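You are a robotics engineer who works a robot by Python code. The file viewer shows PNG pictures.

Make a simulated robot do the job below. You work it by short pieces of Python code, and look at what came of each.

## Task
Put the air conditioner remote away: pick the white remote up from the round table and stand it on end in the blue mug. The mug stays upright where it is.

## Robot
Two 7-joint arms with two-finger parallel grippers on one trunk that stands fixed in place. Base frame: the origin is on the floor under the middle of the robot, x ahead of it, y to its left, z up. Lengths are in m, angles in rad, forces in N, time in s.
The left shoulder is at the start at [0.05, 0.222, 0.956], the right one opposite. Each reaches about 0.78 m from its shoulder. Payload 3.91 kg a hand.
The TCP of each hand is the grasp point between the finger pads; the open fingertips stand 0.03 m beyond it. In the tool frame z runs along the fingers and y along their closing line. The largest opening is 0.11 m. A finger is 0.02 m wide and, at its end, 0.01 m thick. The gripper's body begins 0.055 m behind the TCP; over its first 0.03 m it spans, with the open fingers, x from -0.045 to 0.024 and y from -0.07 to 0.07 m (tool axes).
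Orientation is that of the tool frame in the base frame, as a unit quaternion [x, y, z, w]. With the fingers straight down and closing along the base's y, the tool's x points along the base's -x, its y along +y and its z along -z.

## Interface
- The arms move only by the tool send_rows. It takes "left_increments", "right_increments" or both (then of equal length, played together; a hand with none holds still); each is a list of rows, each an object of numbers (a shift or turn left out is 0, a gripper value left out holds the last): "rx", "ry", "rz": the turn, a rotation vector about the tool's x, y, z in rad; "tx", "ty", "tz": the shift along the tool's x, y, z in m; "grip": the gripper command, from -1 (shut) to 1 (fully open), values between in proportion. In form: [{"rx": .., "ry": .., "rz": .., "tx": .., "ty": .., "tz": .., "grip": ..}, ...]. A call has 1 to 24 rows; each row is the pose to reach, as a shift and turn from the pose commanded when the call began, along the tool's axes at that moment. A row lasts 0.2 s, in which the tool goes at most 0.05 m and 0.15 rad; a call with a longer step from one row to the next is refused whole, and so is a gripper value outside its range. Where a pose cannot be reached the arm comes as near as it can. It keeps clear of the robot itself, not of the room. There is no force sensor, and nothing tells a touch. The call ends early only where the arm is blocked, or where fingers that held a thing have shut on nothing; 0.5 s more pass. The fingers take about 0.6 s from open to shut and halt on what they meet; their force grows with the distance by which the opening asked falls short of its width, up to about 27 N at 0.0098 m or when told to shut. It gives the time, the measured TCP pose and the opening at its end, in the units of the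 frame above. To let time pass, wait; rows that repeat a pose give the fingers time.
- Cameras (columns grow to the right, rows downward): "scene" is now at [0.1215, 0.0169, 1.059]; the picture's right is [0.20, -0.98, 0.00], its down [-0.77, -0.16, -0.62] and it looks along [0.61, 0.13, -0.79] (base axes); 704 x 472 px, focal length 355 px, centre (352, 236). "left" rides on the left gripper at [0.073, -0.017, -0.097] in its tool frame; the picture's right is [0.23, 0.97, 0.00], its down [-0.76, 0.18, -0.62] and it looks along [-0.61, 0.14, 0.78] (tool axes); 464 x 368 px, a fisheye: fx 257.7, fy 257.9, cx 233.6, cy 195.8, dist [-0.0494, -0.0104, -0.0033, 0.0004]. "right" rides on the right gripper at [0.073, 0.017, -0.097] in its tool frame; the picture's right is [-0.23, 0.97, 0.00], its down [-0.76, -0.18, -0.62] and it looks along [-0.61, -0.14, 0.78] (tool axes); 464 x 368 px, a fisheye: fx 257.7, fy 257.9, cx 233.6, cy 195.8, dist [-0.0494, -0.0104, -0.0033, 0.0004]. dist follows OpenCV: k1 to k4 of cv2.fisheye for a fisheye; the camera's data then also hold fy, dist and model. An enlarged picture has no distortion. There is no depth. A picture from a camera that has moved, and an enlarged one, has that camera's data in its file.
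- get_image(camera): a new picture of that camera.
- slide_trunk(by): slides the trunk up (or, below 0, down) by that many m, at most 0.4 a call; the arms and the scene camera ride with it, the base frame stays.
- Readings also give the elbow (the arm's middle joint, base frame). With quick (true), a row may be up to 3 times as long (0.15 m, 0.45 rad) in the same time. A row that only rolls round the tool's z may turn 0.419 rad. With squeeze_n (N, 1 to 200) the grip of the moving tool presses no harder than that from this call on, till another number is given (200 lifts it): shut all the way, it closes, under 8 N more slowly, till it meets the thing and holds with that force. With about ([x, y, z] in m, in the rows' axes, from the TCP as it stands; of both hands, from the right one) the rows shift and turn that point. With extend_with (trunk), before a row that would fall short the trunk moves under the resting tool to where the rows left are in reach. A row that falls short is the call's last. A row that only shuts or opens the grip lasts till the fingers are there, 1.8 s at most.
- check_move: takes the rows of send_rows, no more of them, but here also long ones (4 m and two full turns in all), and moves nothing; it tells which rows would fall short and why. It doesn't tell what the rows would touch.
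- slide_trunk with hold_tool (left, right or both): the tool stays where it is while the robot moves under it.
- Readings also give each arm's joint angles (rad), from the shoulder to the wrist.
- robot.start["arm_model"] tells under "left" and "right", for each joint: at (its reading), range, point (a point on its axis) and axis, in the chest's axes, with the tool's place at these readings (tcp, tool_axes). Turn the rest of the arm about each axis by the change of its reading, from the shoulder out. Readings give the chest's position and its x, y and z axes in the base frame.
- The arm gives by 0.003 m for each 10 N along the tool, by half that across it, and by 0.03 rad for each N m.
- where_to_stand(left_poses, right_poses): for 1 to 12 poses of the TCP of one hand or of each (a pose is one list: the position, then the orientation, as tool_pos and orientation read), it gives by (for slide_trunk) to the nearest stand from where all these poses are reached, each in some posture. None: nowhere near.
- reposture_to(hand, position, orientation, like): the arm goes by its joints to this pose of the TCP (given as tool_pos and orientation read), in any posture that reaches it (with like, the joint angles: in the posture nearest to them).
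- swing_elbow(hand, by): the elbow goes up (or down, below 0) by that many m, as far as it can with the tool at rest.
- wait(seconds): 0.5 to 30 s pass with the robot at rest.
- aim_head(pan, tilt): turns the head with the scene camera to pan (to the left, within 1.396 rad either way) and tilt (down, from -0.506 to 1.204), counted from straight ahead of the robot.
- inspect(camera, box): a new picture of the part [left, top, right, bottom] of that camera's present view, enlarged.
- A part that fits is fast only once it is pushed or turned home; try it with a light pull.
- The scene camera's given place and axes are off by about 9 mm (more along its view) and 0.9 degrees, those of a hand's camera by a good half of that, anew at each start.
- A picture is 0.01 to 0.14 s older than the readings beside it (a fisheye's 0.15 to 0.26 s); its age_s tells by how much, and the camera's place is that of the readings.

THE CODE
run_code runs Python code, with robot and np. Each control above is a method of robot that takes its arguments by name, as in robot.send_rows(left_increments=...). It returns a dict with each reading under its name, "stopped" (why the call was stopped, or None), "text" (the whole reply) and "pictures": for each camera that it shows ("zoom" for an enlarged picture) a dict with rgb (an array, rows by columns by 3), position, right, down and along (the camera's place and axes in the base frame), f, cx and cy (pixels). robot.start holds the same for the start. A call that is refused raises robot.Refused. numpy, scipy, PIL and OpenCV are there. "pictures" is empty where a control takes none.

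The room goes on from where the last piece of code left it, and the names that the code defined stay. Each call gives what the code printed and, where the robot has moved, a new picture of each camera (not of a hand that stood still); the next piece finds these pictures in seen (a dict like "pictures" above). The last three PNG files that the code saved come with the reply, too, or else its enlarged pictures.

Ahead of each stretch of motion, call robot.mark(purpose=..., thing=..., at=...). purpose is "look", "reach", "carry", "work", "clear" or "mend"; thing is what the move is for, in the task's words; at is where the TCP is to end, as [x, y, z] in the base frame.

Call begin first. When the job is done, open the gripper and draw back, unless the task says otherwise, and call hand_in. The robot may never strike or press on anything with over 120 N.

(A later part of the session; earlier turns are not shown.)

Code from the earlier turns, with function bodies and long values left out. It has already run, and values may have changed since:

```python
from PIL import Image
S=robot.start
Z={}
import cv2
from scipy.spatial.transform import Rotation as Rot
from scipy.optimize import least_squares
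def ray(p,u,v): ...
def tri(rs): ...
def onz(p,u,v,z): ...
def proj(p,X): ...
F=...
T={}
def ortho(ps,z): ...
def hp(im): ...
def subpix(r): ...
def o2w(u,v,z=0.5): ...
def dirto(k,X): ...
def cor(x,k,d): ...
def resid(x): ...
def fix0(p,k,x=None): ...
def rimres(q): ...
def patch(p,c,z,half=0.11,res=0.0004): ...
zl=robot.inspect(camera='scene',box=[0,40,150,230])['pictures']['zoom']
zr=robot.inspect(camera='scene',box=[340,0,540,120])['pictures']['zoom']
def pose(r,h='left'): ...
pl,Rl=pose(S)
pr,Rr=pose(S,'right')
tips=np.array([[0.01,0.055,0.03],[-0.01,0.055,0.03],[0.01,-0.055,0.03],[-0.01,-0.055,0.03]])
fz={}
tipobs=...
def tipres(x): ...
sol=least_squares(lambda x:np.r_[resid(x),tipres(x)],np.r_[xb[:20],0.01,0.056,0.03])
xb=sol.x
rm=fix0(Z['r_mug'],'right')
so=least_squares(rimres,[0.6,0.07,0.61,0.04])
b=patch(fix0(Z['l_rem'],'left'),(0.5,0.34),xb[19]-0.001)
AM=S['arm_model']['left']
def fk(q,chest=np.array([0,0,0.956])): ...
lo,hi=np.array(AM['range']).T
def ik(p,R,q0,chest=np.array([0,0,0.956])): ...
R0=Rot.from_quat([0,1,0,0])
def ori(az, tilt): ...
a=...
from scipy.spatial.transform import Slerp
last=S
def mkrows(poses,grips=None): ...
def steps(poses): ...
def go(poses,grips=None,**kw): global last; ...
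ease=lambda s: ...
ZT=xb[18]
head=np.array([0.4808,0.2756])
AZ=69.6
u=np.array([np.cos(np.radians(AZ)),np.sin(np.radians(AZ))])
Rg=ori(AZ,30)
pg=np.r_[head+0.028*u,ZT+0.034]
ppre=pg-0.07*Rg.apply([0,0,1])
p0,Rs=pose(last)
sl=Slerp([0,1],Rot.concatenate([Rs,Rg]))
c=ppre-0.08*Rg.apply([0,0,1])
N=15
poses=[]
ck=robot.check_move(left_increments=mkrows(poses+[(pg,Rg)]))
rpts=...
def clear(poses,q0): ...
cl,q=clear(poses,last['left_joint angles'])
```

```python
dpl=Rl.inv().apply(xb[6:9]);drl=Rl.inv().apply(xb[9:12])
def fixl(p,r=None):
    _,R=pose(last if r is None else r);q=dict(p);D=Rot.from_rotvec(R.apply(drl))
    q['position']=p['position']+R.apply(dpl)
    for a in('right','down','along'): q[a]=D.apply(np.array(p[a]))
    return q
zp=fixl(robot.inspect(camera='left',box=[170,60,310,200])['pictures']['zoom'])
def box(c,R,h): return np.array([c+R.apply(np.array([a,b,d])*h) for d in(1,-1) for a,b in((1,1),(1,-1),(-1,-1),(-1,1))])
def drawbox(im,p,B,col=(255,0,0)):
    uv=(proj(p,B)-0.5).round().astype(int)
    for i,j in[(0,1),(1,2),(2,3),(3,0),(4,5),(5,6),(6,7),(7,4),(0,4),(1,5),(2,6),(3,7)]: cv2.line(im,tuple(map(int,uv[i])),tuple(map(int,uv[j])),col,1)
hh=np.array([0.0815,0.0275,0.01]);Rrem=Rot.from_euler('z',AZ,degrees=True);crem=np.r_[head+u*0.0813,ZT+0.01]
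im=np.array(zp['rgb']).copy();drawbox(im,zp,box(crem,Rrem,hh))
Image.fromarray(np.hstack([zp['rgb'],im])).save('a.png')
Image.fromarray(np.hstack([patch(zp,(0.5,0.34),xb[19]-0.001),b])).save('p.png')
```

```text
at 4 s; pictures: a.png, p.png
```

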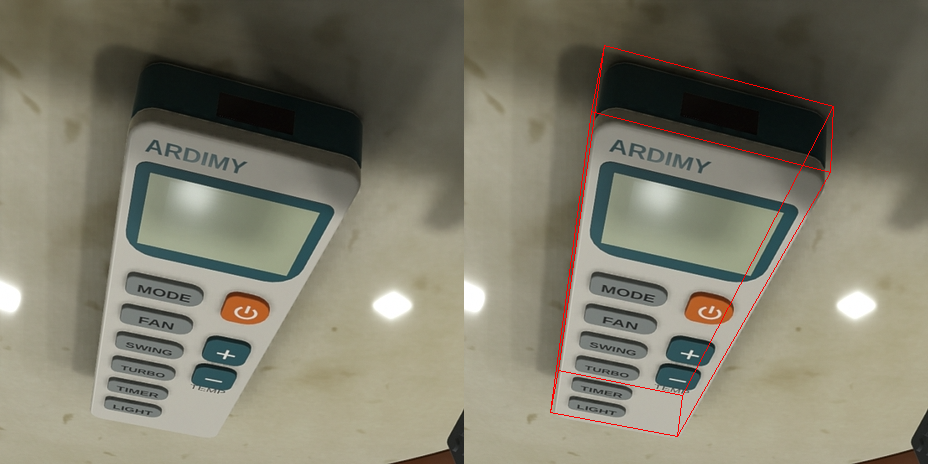

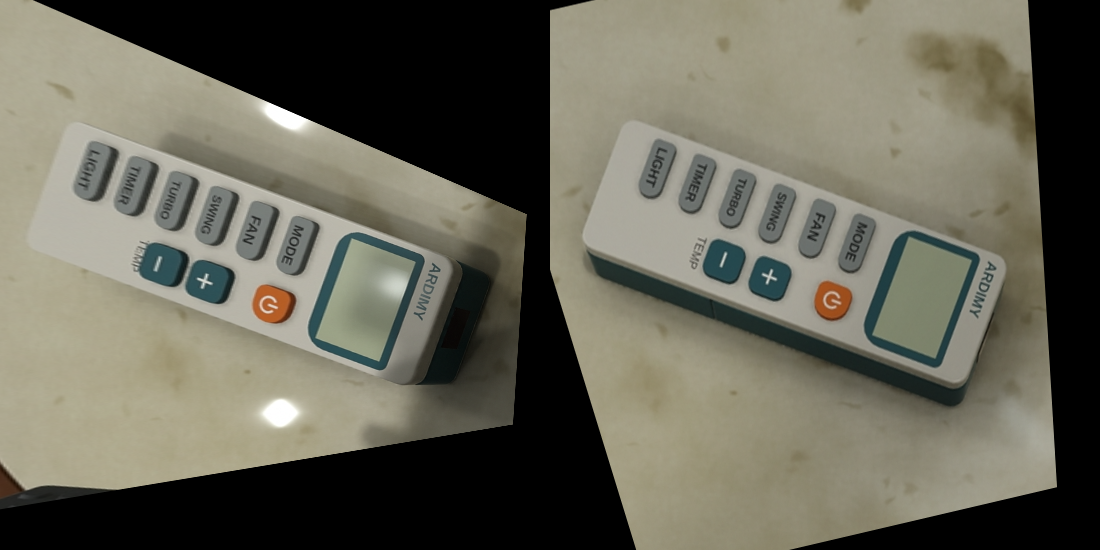

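```python
zt_=fixl(robot.inspect(camera='left',box=[90,20,210,128])['pictures']['zoom'])
refs={'scene':fix0(T['scene'],'scene'),'left':fix0(T['left'],'left'),'right':fix0(T['right'],'right')}
for c in [(0.585,0.268),(0.535,0.25)]:
  for k,rf in refs.items():
    o=[]
    for z in (0.504,0.506,0.508,0.510):
        A=hp(patch(zt_,c,z,0.024,0.001));B=hp(patch(rf,c,z,0.034,0.001))
        s=subpix(cv2.matchTemplate(B,A,cv2.TM_CCOEFF_NORMED))
        o.append(None if s is None else (z,round(float(s[0]-10),1),round(float(s[1]-10),1),round(float(s[2]),2)))
    print(c,k,o)
for n,uv in (('lcd1',(288,276)),('lcd2',(320,211)),('lcd3',(149,173)),('lcd4',(138,242)),('power',(246,308))):
    rs=[ray(fix0(Z[c],k),*w) for c,k,w in zip(['s_rem','r_rem','l_rem'],['scene','right','left'],F[n])]+[ray(zp,*uv)]
    print(n,tri(rs))
Image.fromarray(zt_['rgb']).save('a.png')
```

```text
(0.585, 0.268) scene [(0.504, 4.0, 0.8, 0.82), (0.506, 3.2, 0.4, 0.84), (0.508, 2.6, 0.4, 0.87), (0.51, 1.9, -0.1, 0.9)]
(0.585, 0.268) left [(0.504, 5.1, 0.4, 0.82), (0.506, 3.3, 0.1, 0.84), (0.508, 1.5, 0.1, 0.86), (0.51, -0.3, -0.3, 0.89)]
(0.585, 0.268) right [(0.504, 4.0, 1.8, 0.82), (0.506, 3.2, 0.5, 0.84), (0.508, 2.8, -0.4, 0.86), (0.51, 1.9, -1.8, 0.9)]
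(0.535, 0.25) scene [(0.504, -0.1, -1.3, 0.46), (0.506, 0.2, -0.8, 0.47), (0.508, 0.4, -0.1, 0.49), (0.51, 0.5, 0.5, 0.49)]
(0.535, 0.25) left [(0.504, 9.1, -0.1, 0.32), None, None, None]
(0.535, 0.25) right [(0.504, 0.3, 0.2, 0.47), (0.506, 0.2, -0.2, 0.49), (0.508, 0.2, -0.5, 0.5), (0.51, 0.1, -0.7, 0.51)]
lcd1 (array([0.4751, 0.3202, 0.5286]), [0.0001, 0.0011, 0.0005, 0.0009])
lcd2 (array([0.4662, 0.2964, 0.5276]), [0.0009, 0.0011, 0.0002, 0.0008])
lcd3 (array([0.5052, 0.2812, 0.5275]), [0.0007, 0.001, 0.001, 0.001])
lcd4 (array([0.5138, 0.3055, 0.5287]), [0.0008, 0.0004, 0.0008, 0.0006])
power (array([0.4885, 0.3368, 0.5283]), [0.0003, 0.0009, 0.0002, 0.001])
at 4 s; pictures: a.png
```

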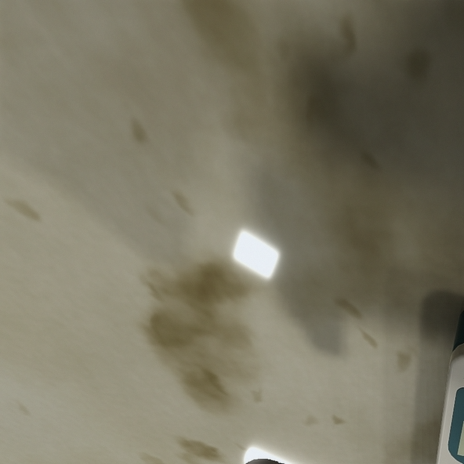

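```python
ZT=0.5083
pg=np.r_[head+[-0.001,0]+0.028*u,0.542]
robot.mark(purpose='reach',thing='white remote',at=pg.tolist())
p0,Rs=pose(last);sl=Slerp([0,1],Rot.concatenate([Rs,Rg]))
N=6
poses=[(p0+(pg-p0)*ease(i/N),sl(ease(i/N))) for i in range(1,N+1)]
grips=list(np.linspace(0.9,0.35,N))
go(poses+[poses[-1]],grips+[-1])
print(pg)
```

```text
t: 6.0
left_tool_pos: [0.489, 0.3026, 0.5414]
left_orientation: [-0.552, 0.793, 0.148, 0.213]
left_opening: 0.0543
left_joint angles: [0.717, 0.597, -1.077, 1.381, 0.421, -1.569, 1.93]
left_elbow: [0.2251, 0.3743, 0.7674]
right_tool_pos: [0.4655, 0.0201, 0.9018]
right_orientation: [0.0, 1.0, 0.0, -0.001]
right_opening: 0.11
right_joint angles: [1.754, 0.087, -1.365, 1.241, -1.466, 1.838, -1.955]
right_elbow: [0.3433, -0.2311, 1.0159]
left joints allow a turn about the tool's z of: [5.411, -1.92]
trunk travel left (down, up): [-0.198, 0.285]
chest position: [-0.0006, -0.0, 0.9556]
chest axes: [[1.0, 0.0, 0.0], [0.0, 1.0, 0.0], [0.0, 0.0, 1.0]]
head pan, tilt: [0.204, 0.904]
[0.4896 0.3018 0.542 ]
at 6 s; pictures: scene, left
```

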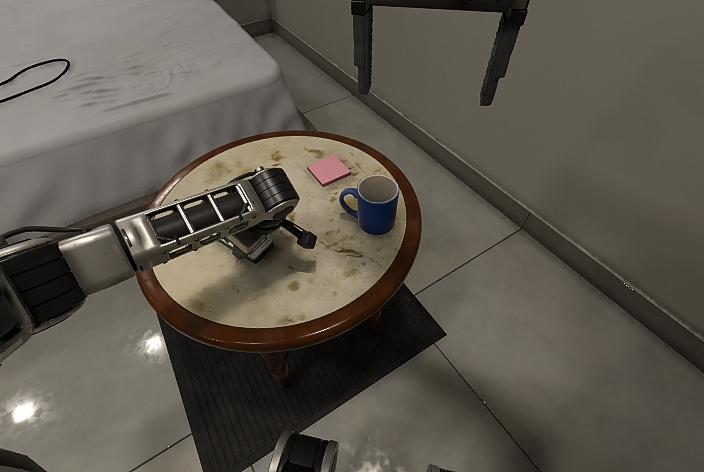

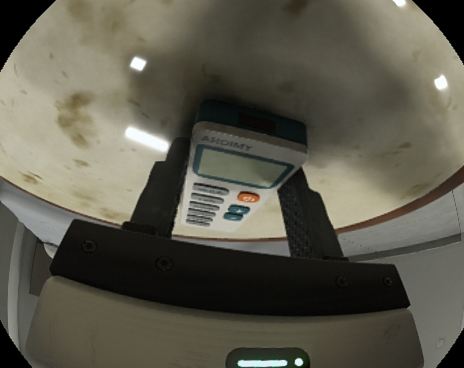

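```python
pG,RG=pose(last);lastG=last
zg=fixl(robot.inspect(camera='left',box=[160,85,320,245])['pictures']['zoom'])
crem=np.r_[head+[-0.001,0]+u*0.0813,ZT+0.01]
im=np.array(zg['rgb']).copy();drawbox(im,zg,box(crem,Rrem,hh))
Image.fromarray(np.hstack([zg['rgb'],im])).save('a.png')
c_t=RG.inv().apply(crem-pG);R_t=RG.inv()*Rrem
tail_t=c_t+R_t.apply([hh[0],0,0]);print(c_t,tail_t,R_t.apply([1,0,0]))
MUG=np.array([0.6015,0.0800]);ZR=0.6055;AZ2=105
t0=pG+RG.apply(tail_t);t3=np.r_[MUG,ZR+0.025]
t1=t0+[0,0,0.13];t2=t3+[-0.015,0.09,0.035]
N=20;poses=[]
for i in range(1,N+1):
    s=0.85*ease(i/N)+0.15*i/N
    t=(1-s)**3*t0+3*s*(1-s)**2*t1+3*s*s*(1-s)*t2+s**3*t3
    w=ease(np.clip((i-2)/13,0,1));w2=ease(np.clip((i-3)/14,0,1))
    R=ori(AZ+(AZ2-AZ)*w2,30-90*w)
    poses.append((t-R.apply(tail_t),R));print(i,t,poses[-1][0],round(30-90*w))
print(steps(poses));print(clear(poses,last['left_joint angles']))
Rp=ori(AZ2,-60);pp=np.r_[MUG,ZT+0.006]-Rp.apply(tail_t);print(pp)
print(robot.check_move(left_increments=mkrows(poses+[(pp,Rp)]))['text'])
```

```text
[-0.0341 -0.0008  0.0464] [-0.1047 -0.001   0.0872] [-0.8656 -0.0013  0.5008]
1 [0.5366 0.428  0.5236] [0.4889 0.3025 0.5468] 30
2 [0.5368 0.427  0.5329] [0.4891 0.3015 0.5562] 30
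3 [0.5373 0.4241 0.5454] [0.4899 0.2992 0.5721] 28
4 [0.5385 0.418  0.5598] [0.493  0.2949 0.5964] 24
5 [0.5405 0.4078 0.5752] [0.4996 0.2883 0.6262] 18
6 [0.5434 0.3928 0.5905] [0.5095 0.2799 0.6589] 10
7 [0.5472 0.3728 0.6048] [0.5219 0.2707 0.6915] 0
8 [0.5519 0.348  0.6175] [0.5356 0.2613 0.7213] -10
9 [0.5574 0.3193 0.6281] [0.5488 0.2517 0.7461] -20
10 [0.5634 0.2878 0.6363] [0.5603 0.2416 0.7644] -30
11 [0.5696 0.255  0.6419] [0.5691 0.2302 0.7759] -40
12 [0.5757 0.2223 0.6452] [0.5752 0.2167 0.7813] -48
13 [0.5815 0.1912 0.6463] [0.5792 0.2007 0.7822] -54
14 [0.5867 0.163  0.6456] [0.5821 0.1821 0.7804] -58
15 [0.5912 0.1385 0.6435] [0.585  0.1609 0.7778] -60
16 [0.5948 0.1183 0.6406] [0.5881 0.1406 0.7749] -60
17 [0.5976 0.1026 0.6374] [0.5907 0.1248 0.7717] -60
18 [0.5996 0.0912 0.6343] [0.5927 0.1134 0.7686] -60
19 [0.6009 0.0838 0.6319] [0.5939 0.106  0.7662] -60
20 [0.6015 0.08   0.6305] [0.5946 0.1022 0.7648] -60
(np.float64(0.03610793059519838), 0.19153186542244943)
(array([0.2057, 0.1979, 0.1853, 0.1704, 0.1622, 0.1646, 0.142 , 0.141 , 0.157 , 0.1763, 0.1909, 0.1863, 0.1732, 0.157 , 0.1382, 0.1215, 0.1115,
       0.1063, 0.1039, 0.1029]), array([ 0.8375,  0.2634, -0.2809,  1.1544,  1.3419, -1.4194,  2.0872]))
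[0.5946 0.1022 0.6486]
every row is in reach
at 6 s; pictures: scene, a.png
```

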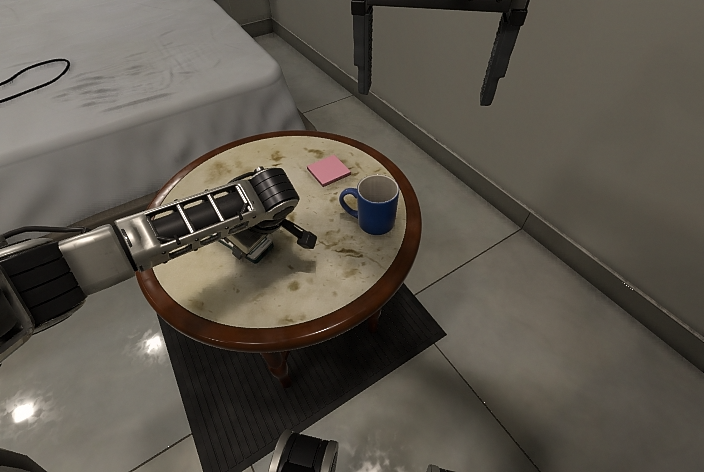

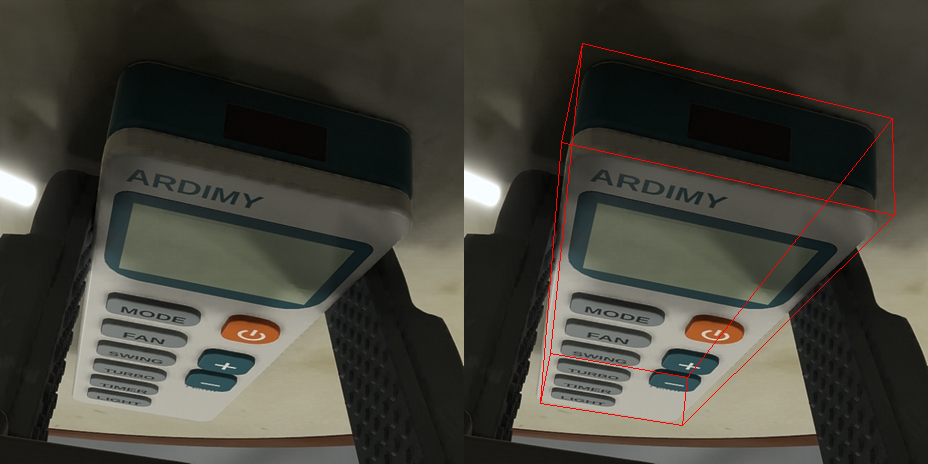

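```python
tail_t[1]=-0.0003;c_t[1]=-0.0002
AZ2=103
N=24;poses=[]
for i in range(1,N+1):
    s=0.85*ease(i/N)+0.15*i/N
    t=(1-s)**3*t0+3*s*(1-s)**2*t1+3*s*s*(1-s)*t2+s**3*t3
    a_=np.clip((i-2)/18,0,1);w=0.8*ease(a_)+0.2*a_;w2=ease(np.clip((i-3)/18,0,1))
    R=ori(AZ+(AZ2-AZ)*w2,30-90*w)
    poses.append((t-R.apply(tail_t),R))
print(steps(poses));cl,_=clear(poses,last['left_joint angles']);print(cl)
assert cl.min()>0.1
robot.mark(purpose='carry',thing='white remote',at=(np.r_[MUG,ZT+0.006]-ori(AZ2,-60).apply(tail_t)).tolist())
go(poses);print(poses[-1][0],poses[-1][1].as_quat())
```

```text
(np.float64(0.027842884457877703), 0.13099129523324207)
[0.2065 0.2007 0.191  0.1797 0.1695 0.1641 0.166  0.1479 0.1341 0.1311 0.1372 0.1479 0.1575 0.1608 0.1524 0.1442 0.1365 0.1295 0.1234 0.118  0.1119
 0.1086 0.1068 0.1061]
t: 11.1
left_tool_pos: [0.5965, 0.1023, 0.7659]
left_orientation: [0.678, -0.538, 0.391, 0.312]
left_opening: 0.0543
left_joint angles: [0.876, 0.29, -0.342, 1.107, 1.414, -1.412, 2.056]
left_elbow: [0.2855, 0.301, 0.7883]
right_tool_pos: [0.4656, 0.0201, 0.9018]
right_orientation: [0.0, 1.0, 0.0, -0.001]
right_opening: 0.11
right_joint angles: [1.754, 0.087, -1.365, 1.239, -1.464, 1.84, -1.957]
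right_elbow: [0.3433, -0.2311, 1.0159]
left joints allow a turn about the tool's z of: [5.061, -0.873]
trunk travel left (down, up): [-0.198, 0.285]
chest position: [0.0002, 0.0004, 0.9545]
chest axes: [[1.0, 0.0, -0.0001], [0.0, 1.0, 0.0001], [0.0001, -0.0001, 1.0]]
head pan, tilt: [0.204, 0.904]
[0.596  0.1026 0.7648] [-0.6778  0.5391 -0.3913 -0.3113]
at 11 s; pictures: scene, left
```

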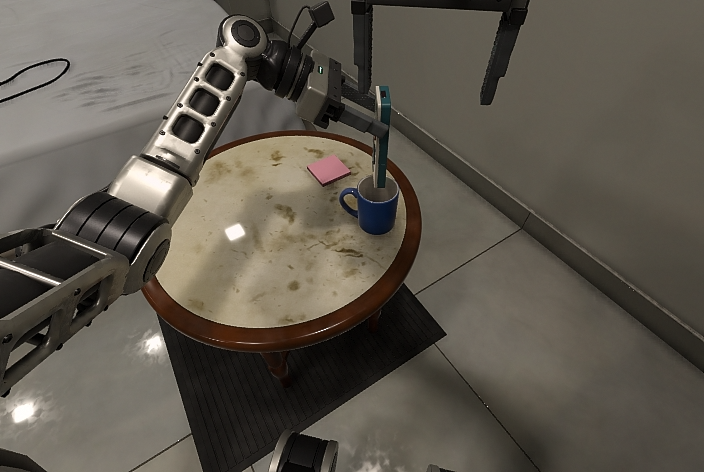

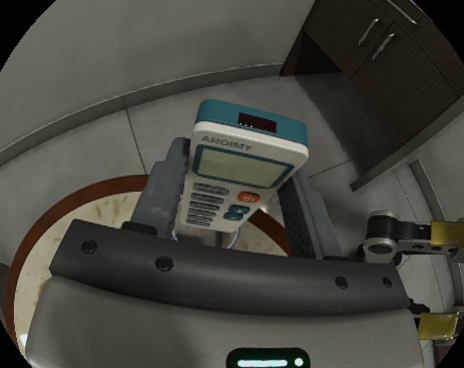

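```python
def circ(c,r,z): 
    a=np.linspace(0,2*np.pi,90);return np.stack([c[0]+r*np.cos(a),c[1]+r*np.sin(a),np.full(90,z)],1)
def overlay(p,name):
    P,R=pose(last);im=np.array(p['rgb']).copy();drawbox(im,p,box(P+R.apply(c_t),R*R_t,hh))
    for uu,vv in proj(p,circ(MUG,0.038,ZR)): cv2.circle(im,(int(uu),int(vv)),1,(0,255,0),-1)
    Image.fromarray(np.hstack([p['rgb'],im])).save(name)
zh=fixl(robot.inspect(camera='left',box=[155,175,260,265])['pictures']['zoom']);overlay(zh,'a.png')
zs=fix0(robot.inspect(camera='scene',box=[330,150,430,245])['pictures']['zoom'],'scene');overlay(zs,'b.png')
zs2=fix0(robot.inspect(camera='scene',box=[300,70,430,245])['pictures']['zoom'],'scene');overlay(zs2,'c.png')
```

```text
at 11 s; pictures: a.png, b.png, c.png
```

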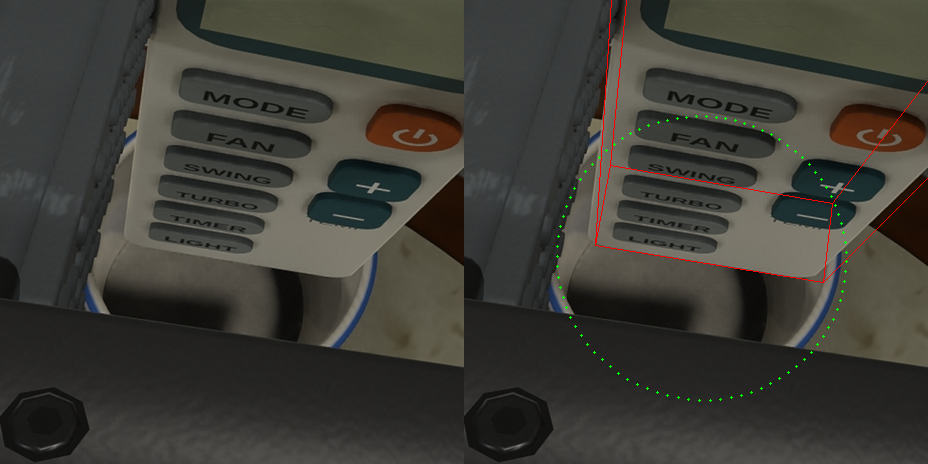

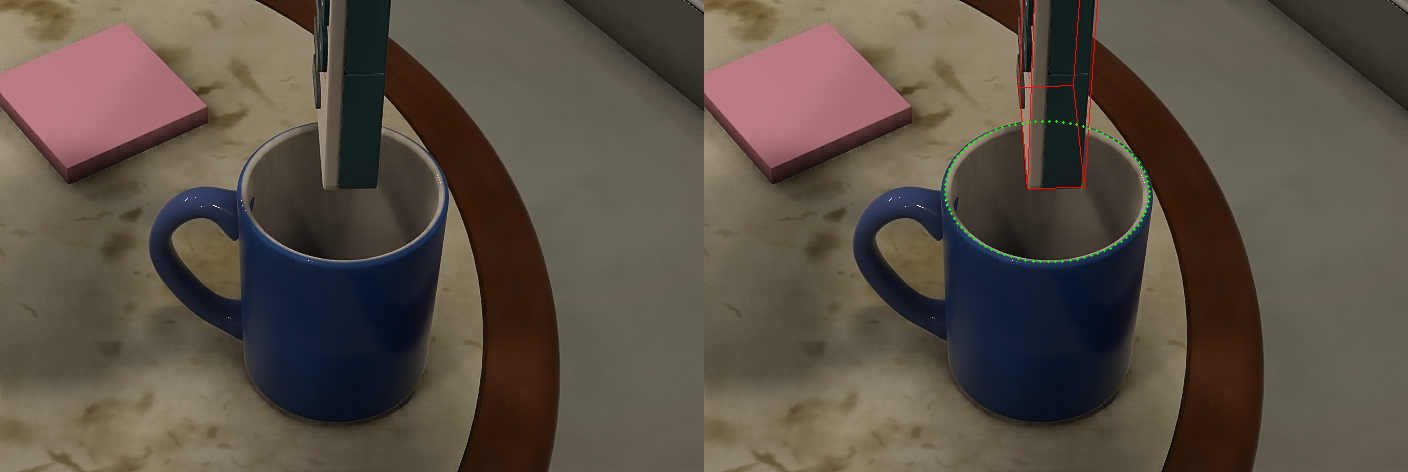

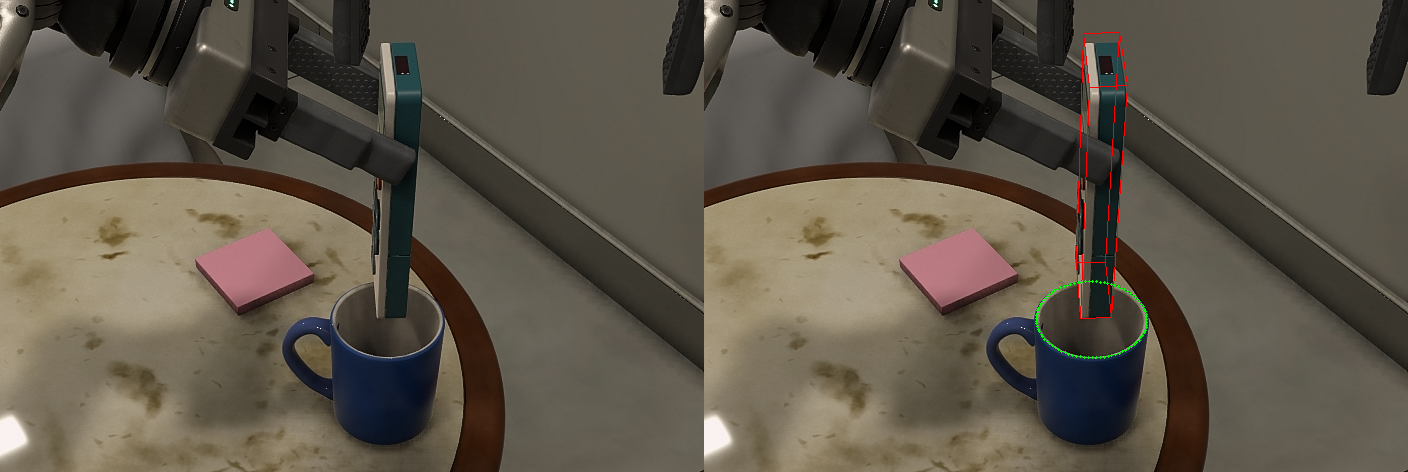

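```python
cen=so.x[:2]
for nm,pts in (('floor',[(80,266),(104,280),(130,285),(160,281),(190,267),(215,245),(236,205)]),('base',[(37,190),(55,135),(90,103),(155,85),(195,94),(222,113)])):
    s=least_squares(lambda q:[np.linalg.norm(onz(rm,a,b,q[0])[:2]-cen)-q[1] for a,b in pts],[0.51,0.035]);print(nm,s.x,s.fun)
P,R=pose(last);print(P+R.apply(tail_t),(R*R_t).apply([1,0,0]))
```

```text
floor [0.5172 0.0335] [-0.0001  0.0002  0.0003  0.     -0.0003 -0.0002  0.    ]
base [0.5099 0.0375] [-0.0001  0.0004 -0.0001 -0.0002 -0.0001  0.0001]
[0.6018 0.0796 0.6317] [-0.0006 -0.002  -1.    ]
at 11 s; pictures: none, as the robot has not moved
```

```python
P,R=pose(last);tn=P+R.apply(tail_t)
pp=P+(np.r_[0.6020,0.0800,0.5155]-tn)
robot.mark(purpose='carry',thing='white remote',at=pp.tolist())
N=11
poses=[(P+(pp-P)*ease(1-(1-i/N)**1.25),R) for i in range(1,N+1)]
print(steps(poses));go(poses);print(pp)
zh=fixl(robot.inspect(camera='left',box=[140,85,320,255])['pictures']['zoom']);overlay(zh,'a.png')
zs=fix0(robot.inspect(camera='scene',box=[320,130,430,245])['pictures']['zoom'],'scene');overlay(zs,'b.png')
```

```text
(np.float64(0.017274902056217817), 0.0)
t: 13.6
left_tool_pos: [0.5969, 0.1031, 0.6529]
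left_orientation: [0.677, -0.538, 0.392, 0.313]
left_opening: 0.0543
left_joint angles: [0.798, 0.222, -0.332, 0.829, 1.415, -1.302, 1.735]
left_elbow: [0.2696, 0.2788, 0.7628]
right_tool_pos: [0.4651, 0.0201, 0.9021]
right_orientation: [0.0, 1.0, 0.0, -0.001]
right_opening: 0.11
right_joint angles: [1.754, 0.087, -1.365, 1.239, -1.466, 1.84, -1.957]
right_elbow: [0.3433, -0.2311, 1.0159]
left joints allow a turn about the tool's z of: [4.712, -1.222]
trunk travel left (down, up): [-0.198, 0.285]
chest position: [-0.0003, 0.0004, 0.9547]
chest axes: [[1.0, 0.0, 0.0007], [0.0, 1.0, 0.0001], [-0.0007, -0.0001, 1.0]]
head pan, tilt: [0.204, 0.904]
[0.5967 0.1027 0.6497]
at 14 s; pictures: scene, left, a.png, b.png
```

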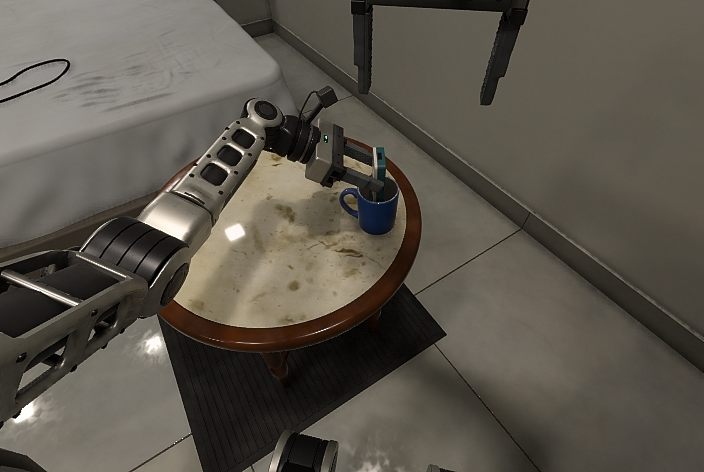

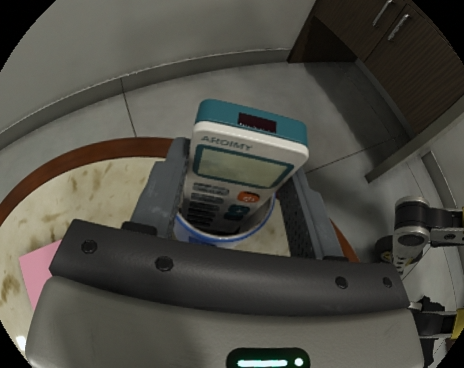

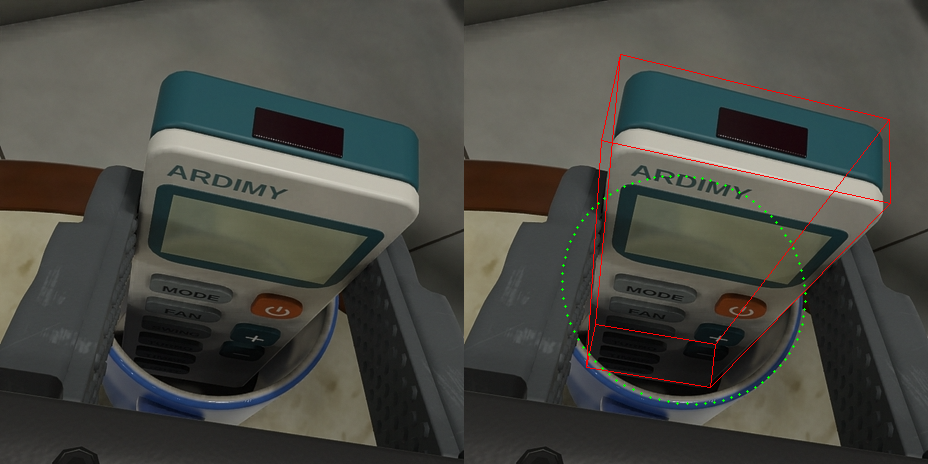

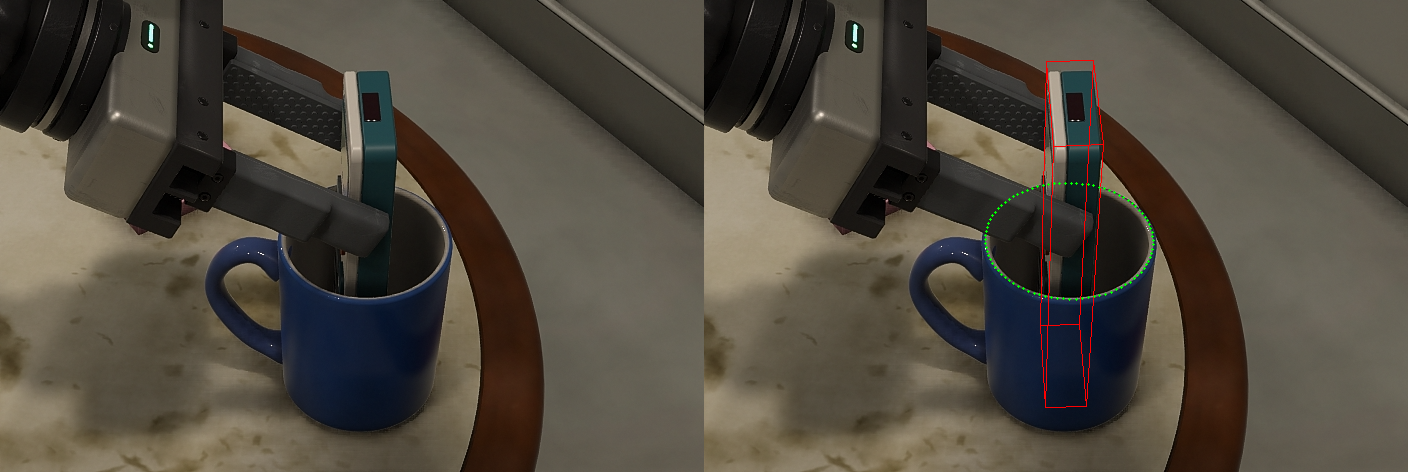

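```python
g=robot.get_image(camera='left');print(g['text'])
pc=g['pictures']['left']
P,R=pose(last)
off=Rl.inv().apply(S['pictures']['left']['position']-pl)
print(pc['position']-R.apply(off),P,(R*R_t).apply([1,0,0]))
zz=robot.inspect(camera='left',box=[175,190,255,250])['pictures']['zoom']
Image.fromarray((255*(np.array(zz['rgb'])/255.)**0.5).astype(np.uint8)).resize((900,900)).save('a.png')
```

```text
taken
[0.5957 0.1038 0.6533] [0.5969 0.1031 0.6529] [ 0.0005 -0.0051 -1.    ]
at 14 s; pictures: a.png
```

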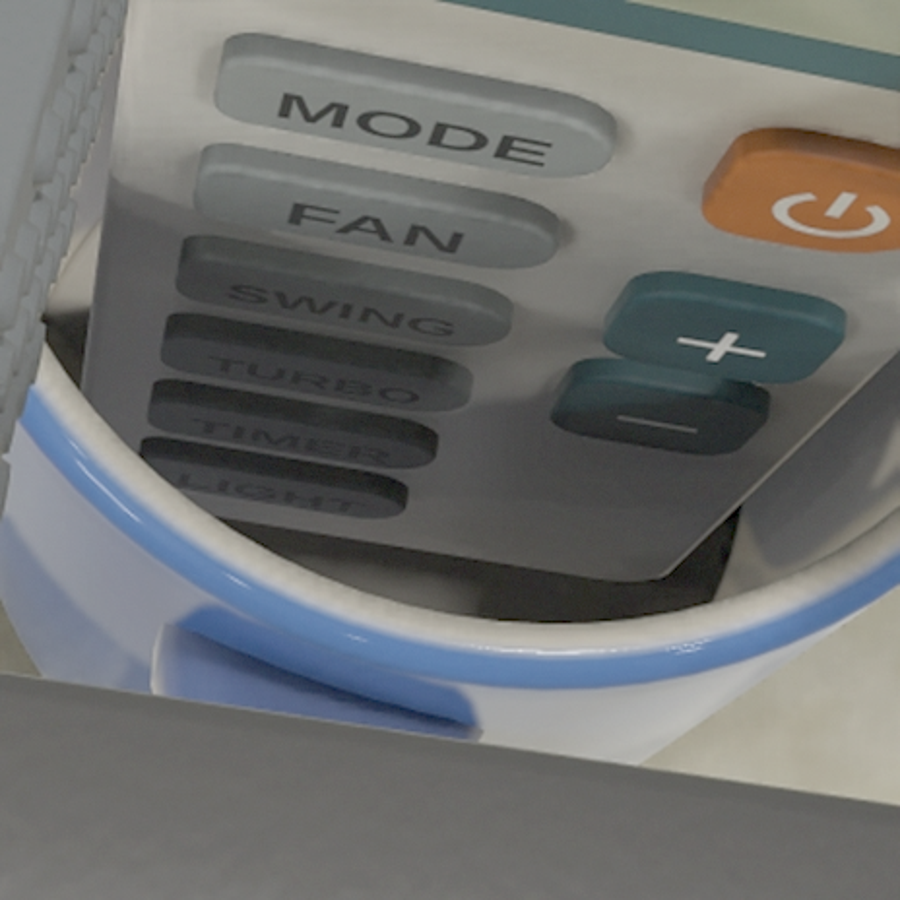

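```python
P,R=pose(last);zt=R.apply([0,0,1])
pa=P+[0,0,0.003];pe=pa-0.13*zt+[0,0,0.02]
robot.mark(purpose='clear',thing='white remote',at=pe.tolist())
N=7
poses=[(pa,R)]*3+[(pa+(pe-pa)*ease(i/N),R) for i in range(1,N+1)]
grips=[0.1,0.5,1.0]+[1.0]*N
print(steps(poses),clear(poses,last['left_joint angles'])[0])
go(poses,grips)
zs=robot.inspect(camera='scene',box=[300,125,430,245])['pictures']['zoom']
```

```text
(np.float64(0.030009094567471993), 0.0) [0.1815 0.1815 0.1815 0.1803 0.179  0.1808 0.1856 0.19   0.1956 0.1983]
t: 16.5
left_tool_pos: [0.5715, 0.2114, 0.7379]
left_orientation: [0.679, -0.539, 0.39, 0.31]
left_opening: 0.1099
left_joint angles: [0.775, 0.48, -0.244, 1.098, 1.536, -1.522, 1.892]
left_elbow: [0.2477, 0.353, 0.7797]
right_tool_pos: [0.4656, 0.0201, 0.9018]
right_orientation: [0.0, 1.0, 0.0, -0.001]
right_opening: 0.11
right_joint angles: [1.752, 0.089, -1.365, 1.241, -1.466, 1.838, -1.955]
right_elbow: [0.3433, -0.2311, 1.0159]
left joints allow a turn about the tool's z of: [4.887, -1.047]
trunk travel left (down, up): [-0.198, 0.285]
chest position: [-0.001, 0.0001, 0.9562]
chest axes: [[1.0, 0.0, 0.0], [0.0, 1.0, 0.0], [0.0, 0.0, 1.0]]
head pan, tilt: [0.204, 0.904]
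at 16 s; pictures: scene, left, 057_zoom.png
```

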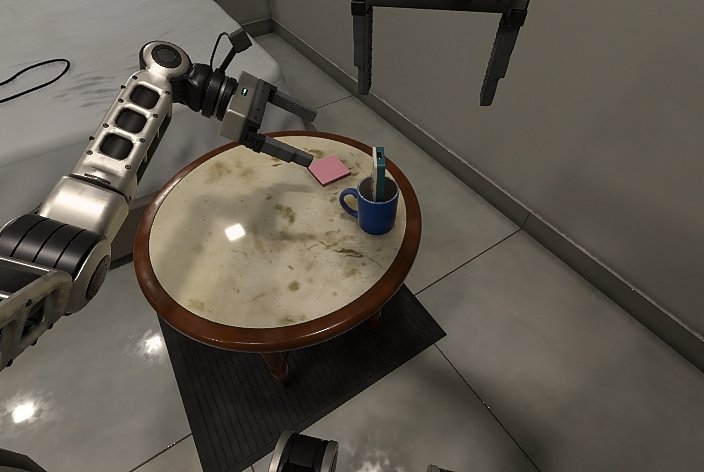

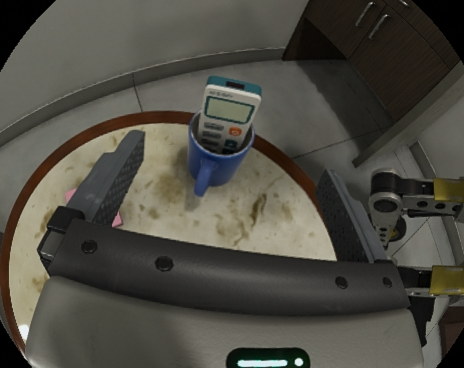

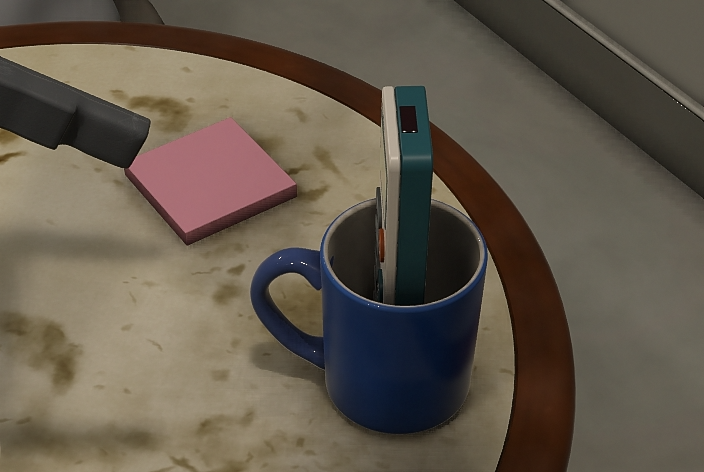

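Request:
hand_in()

```text
Handed in.
```

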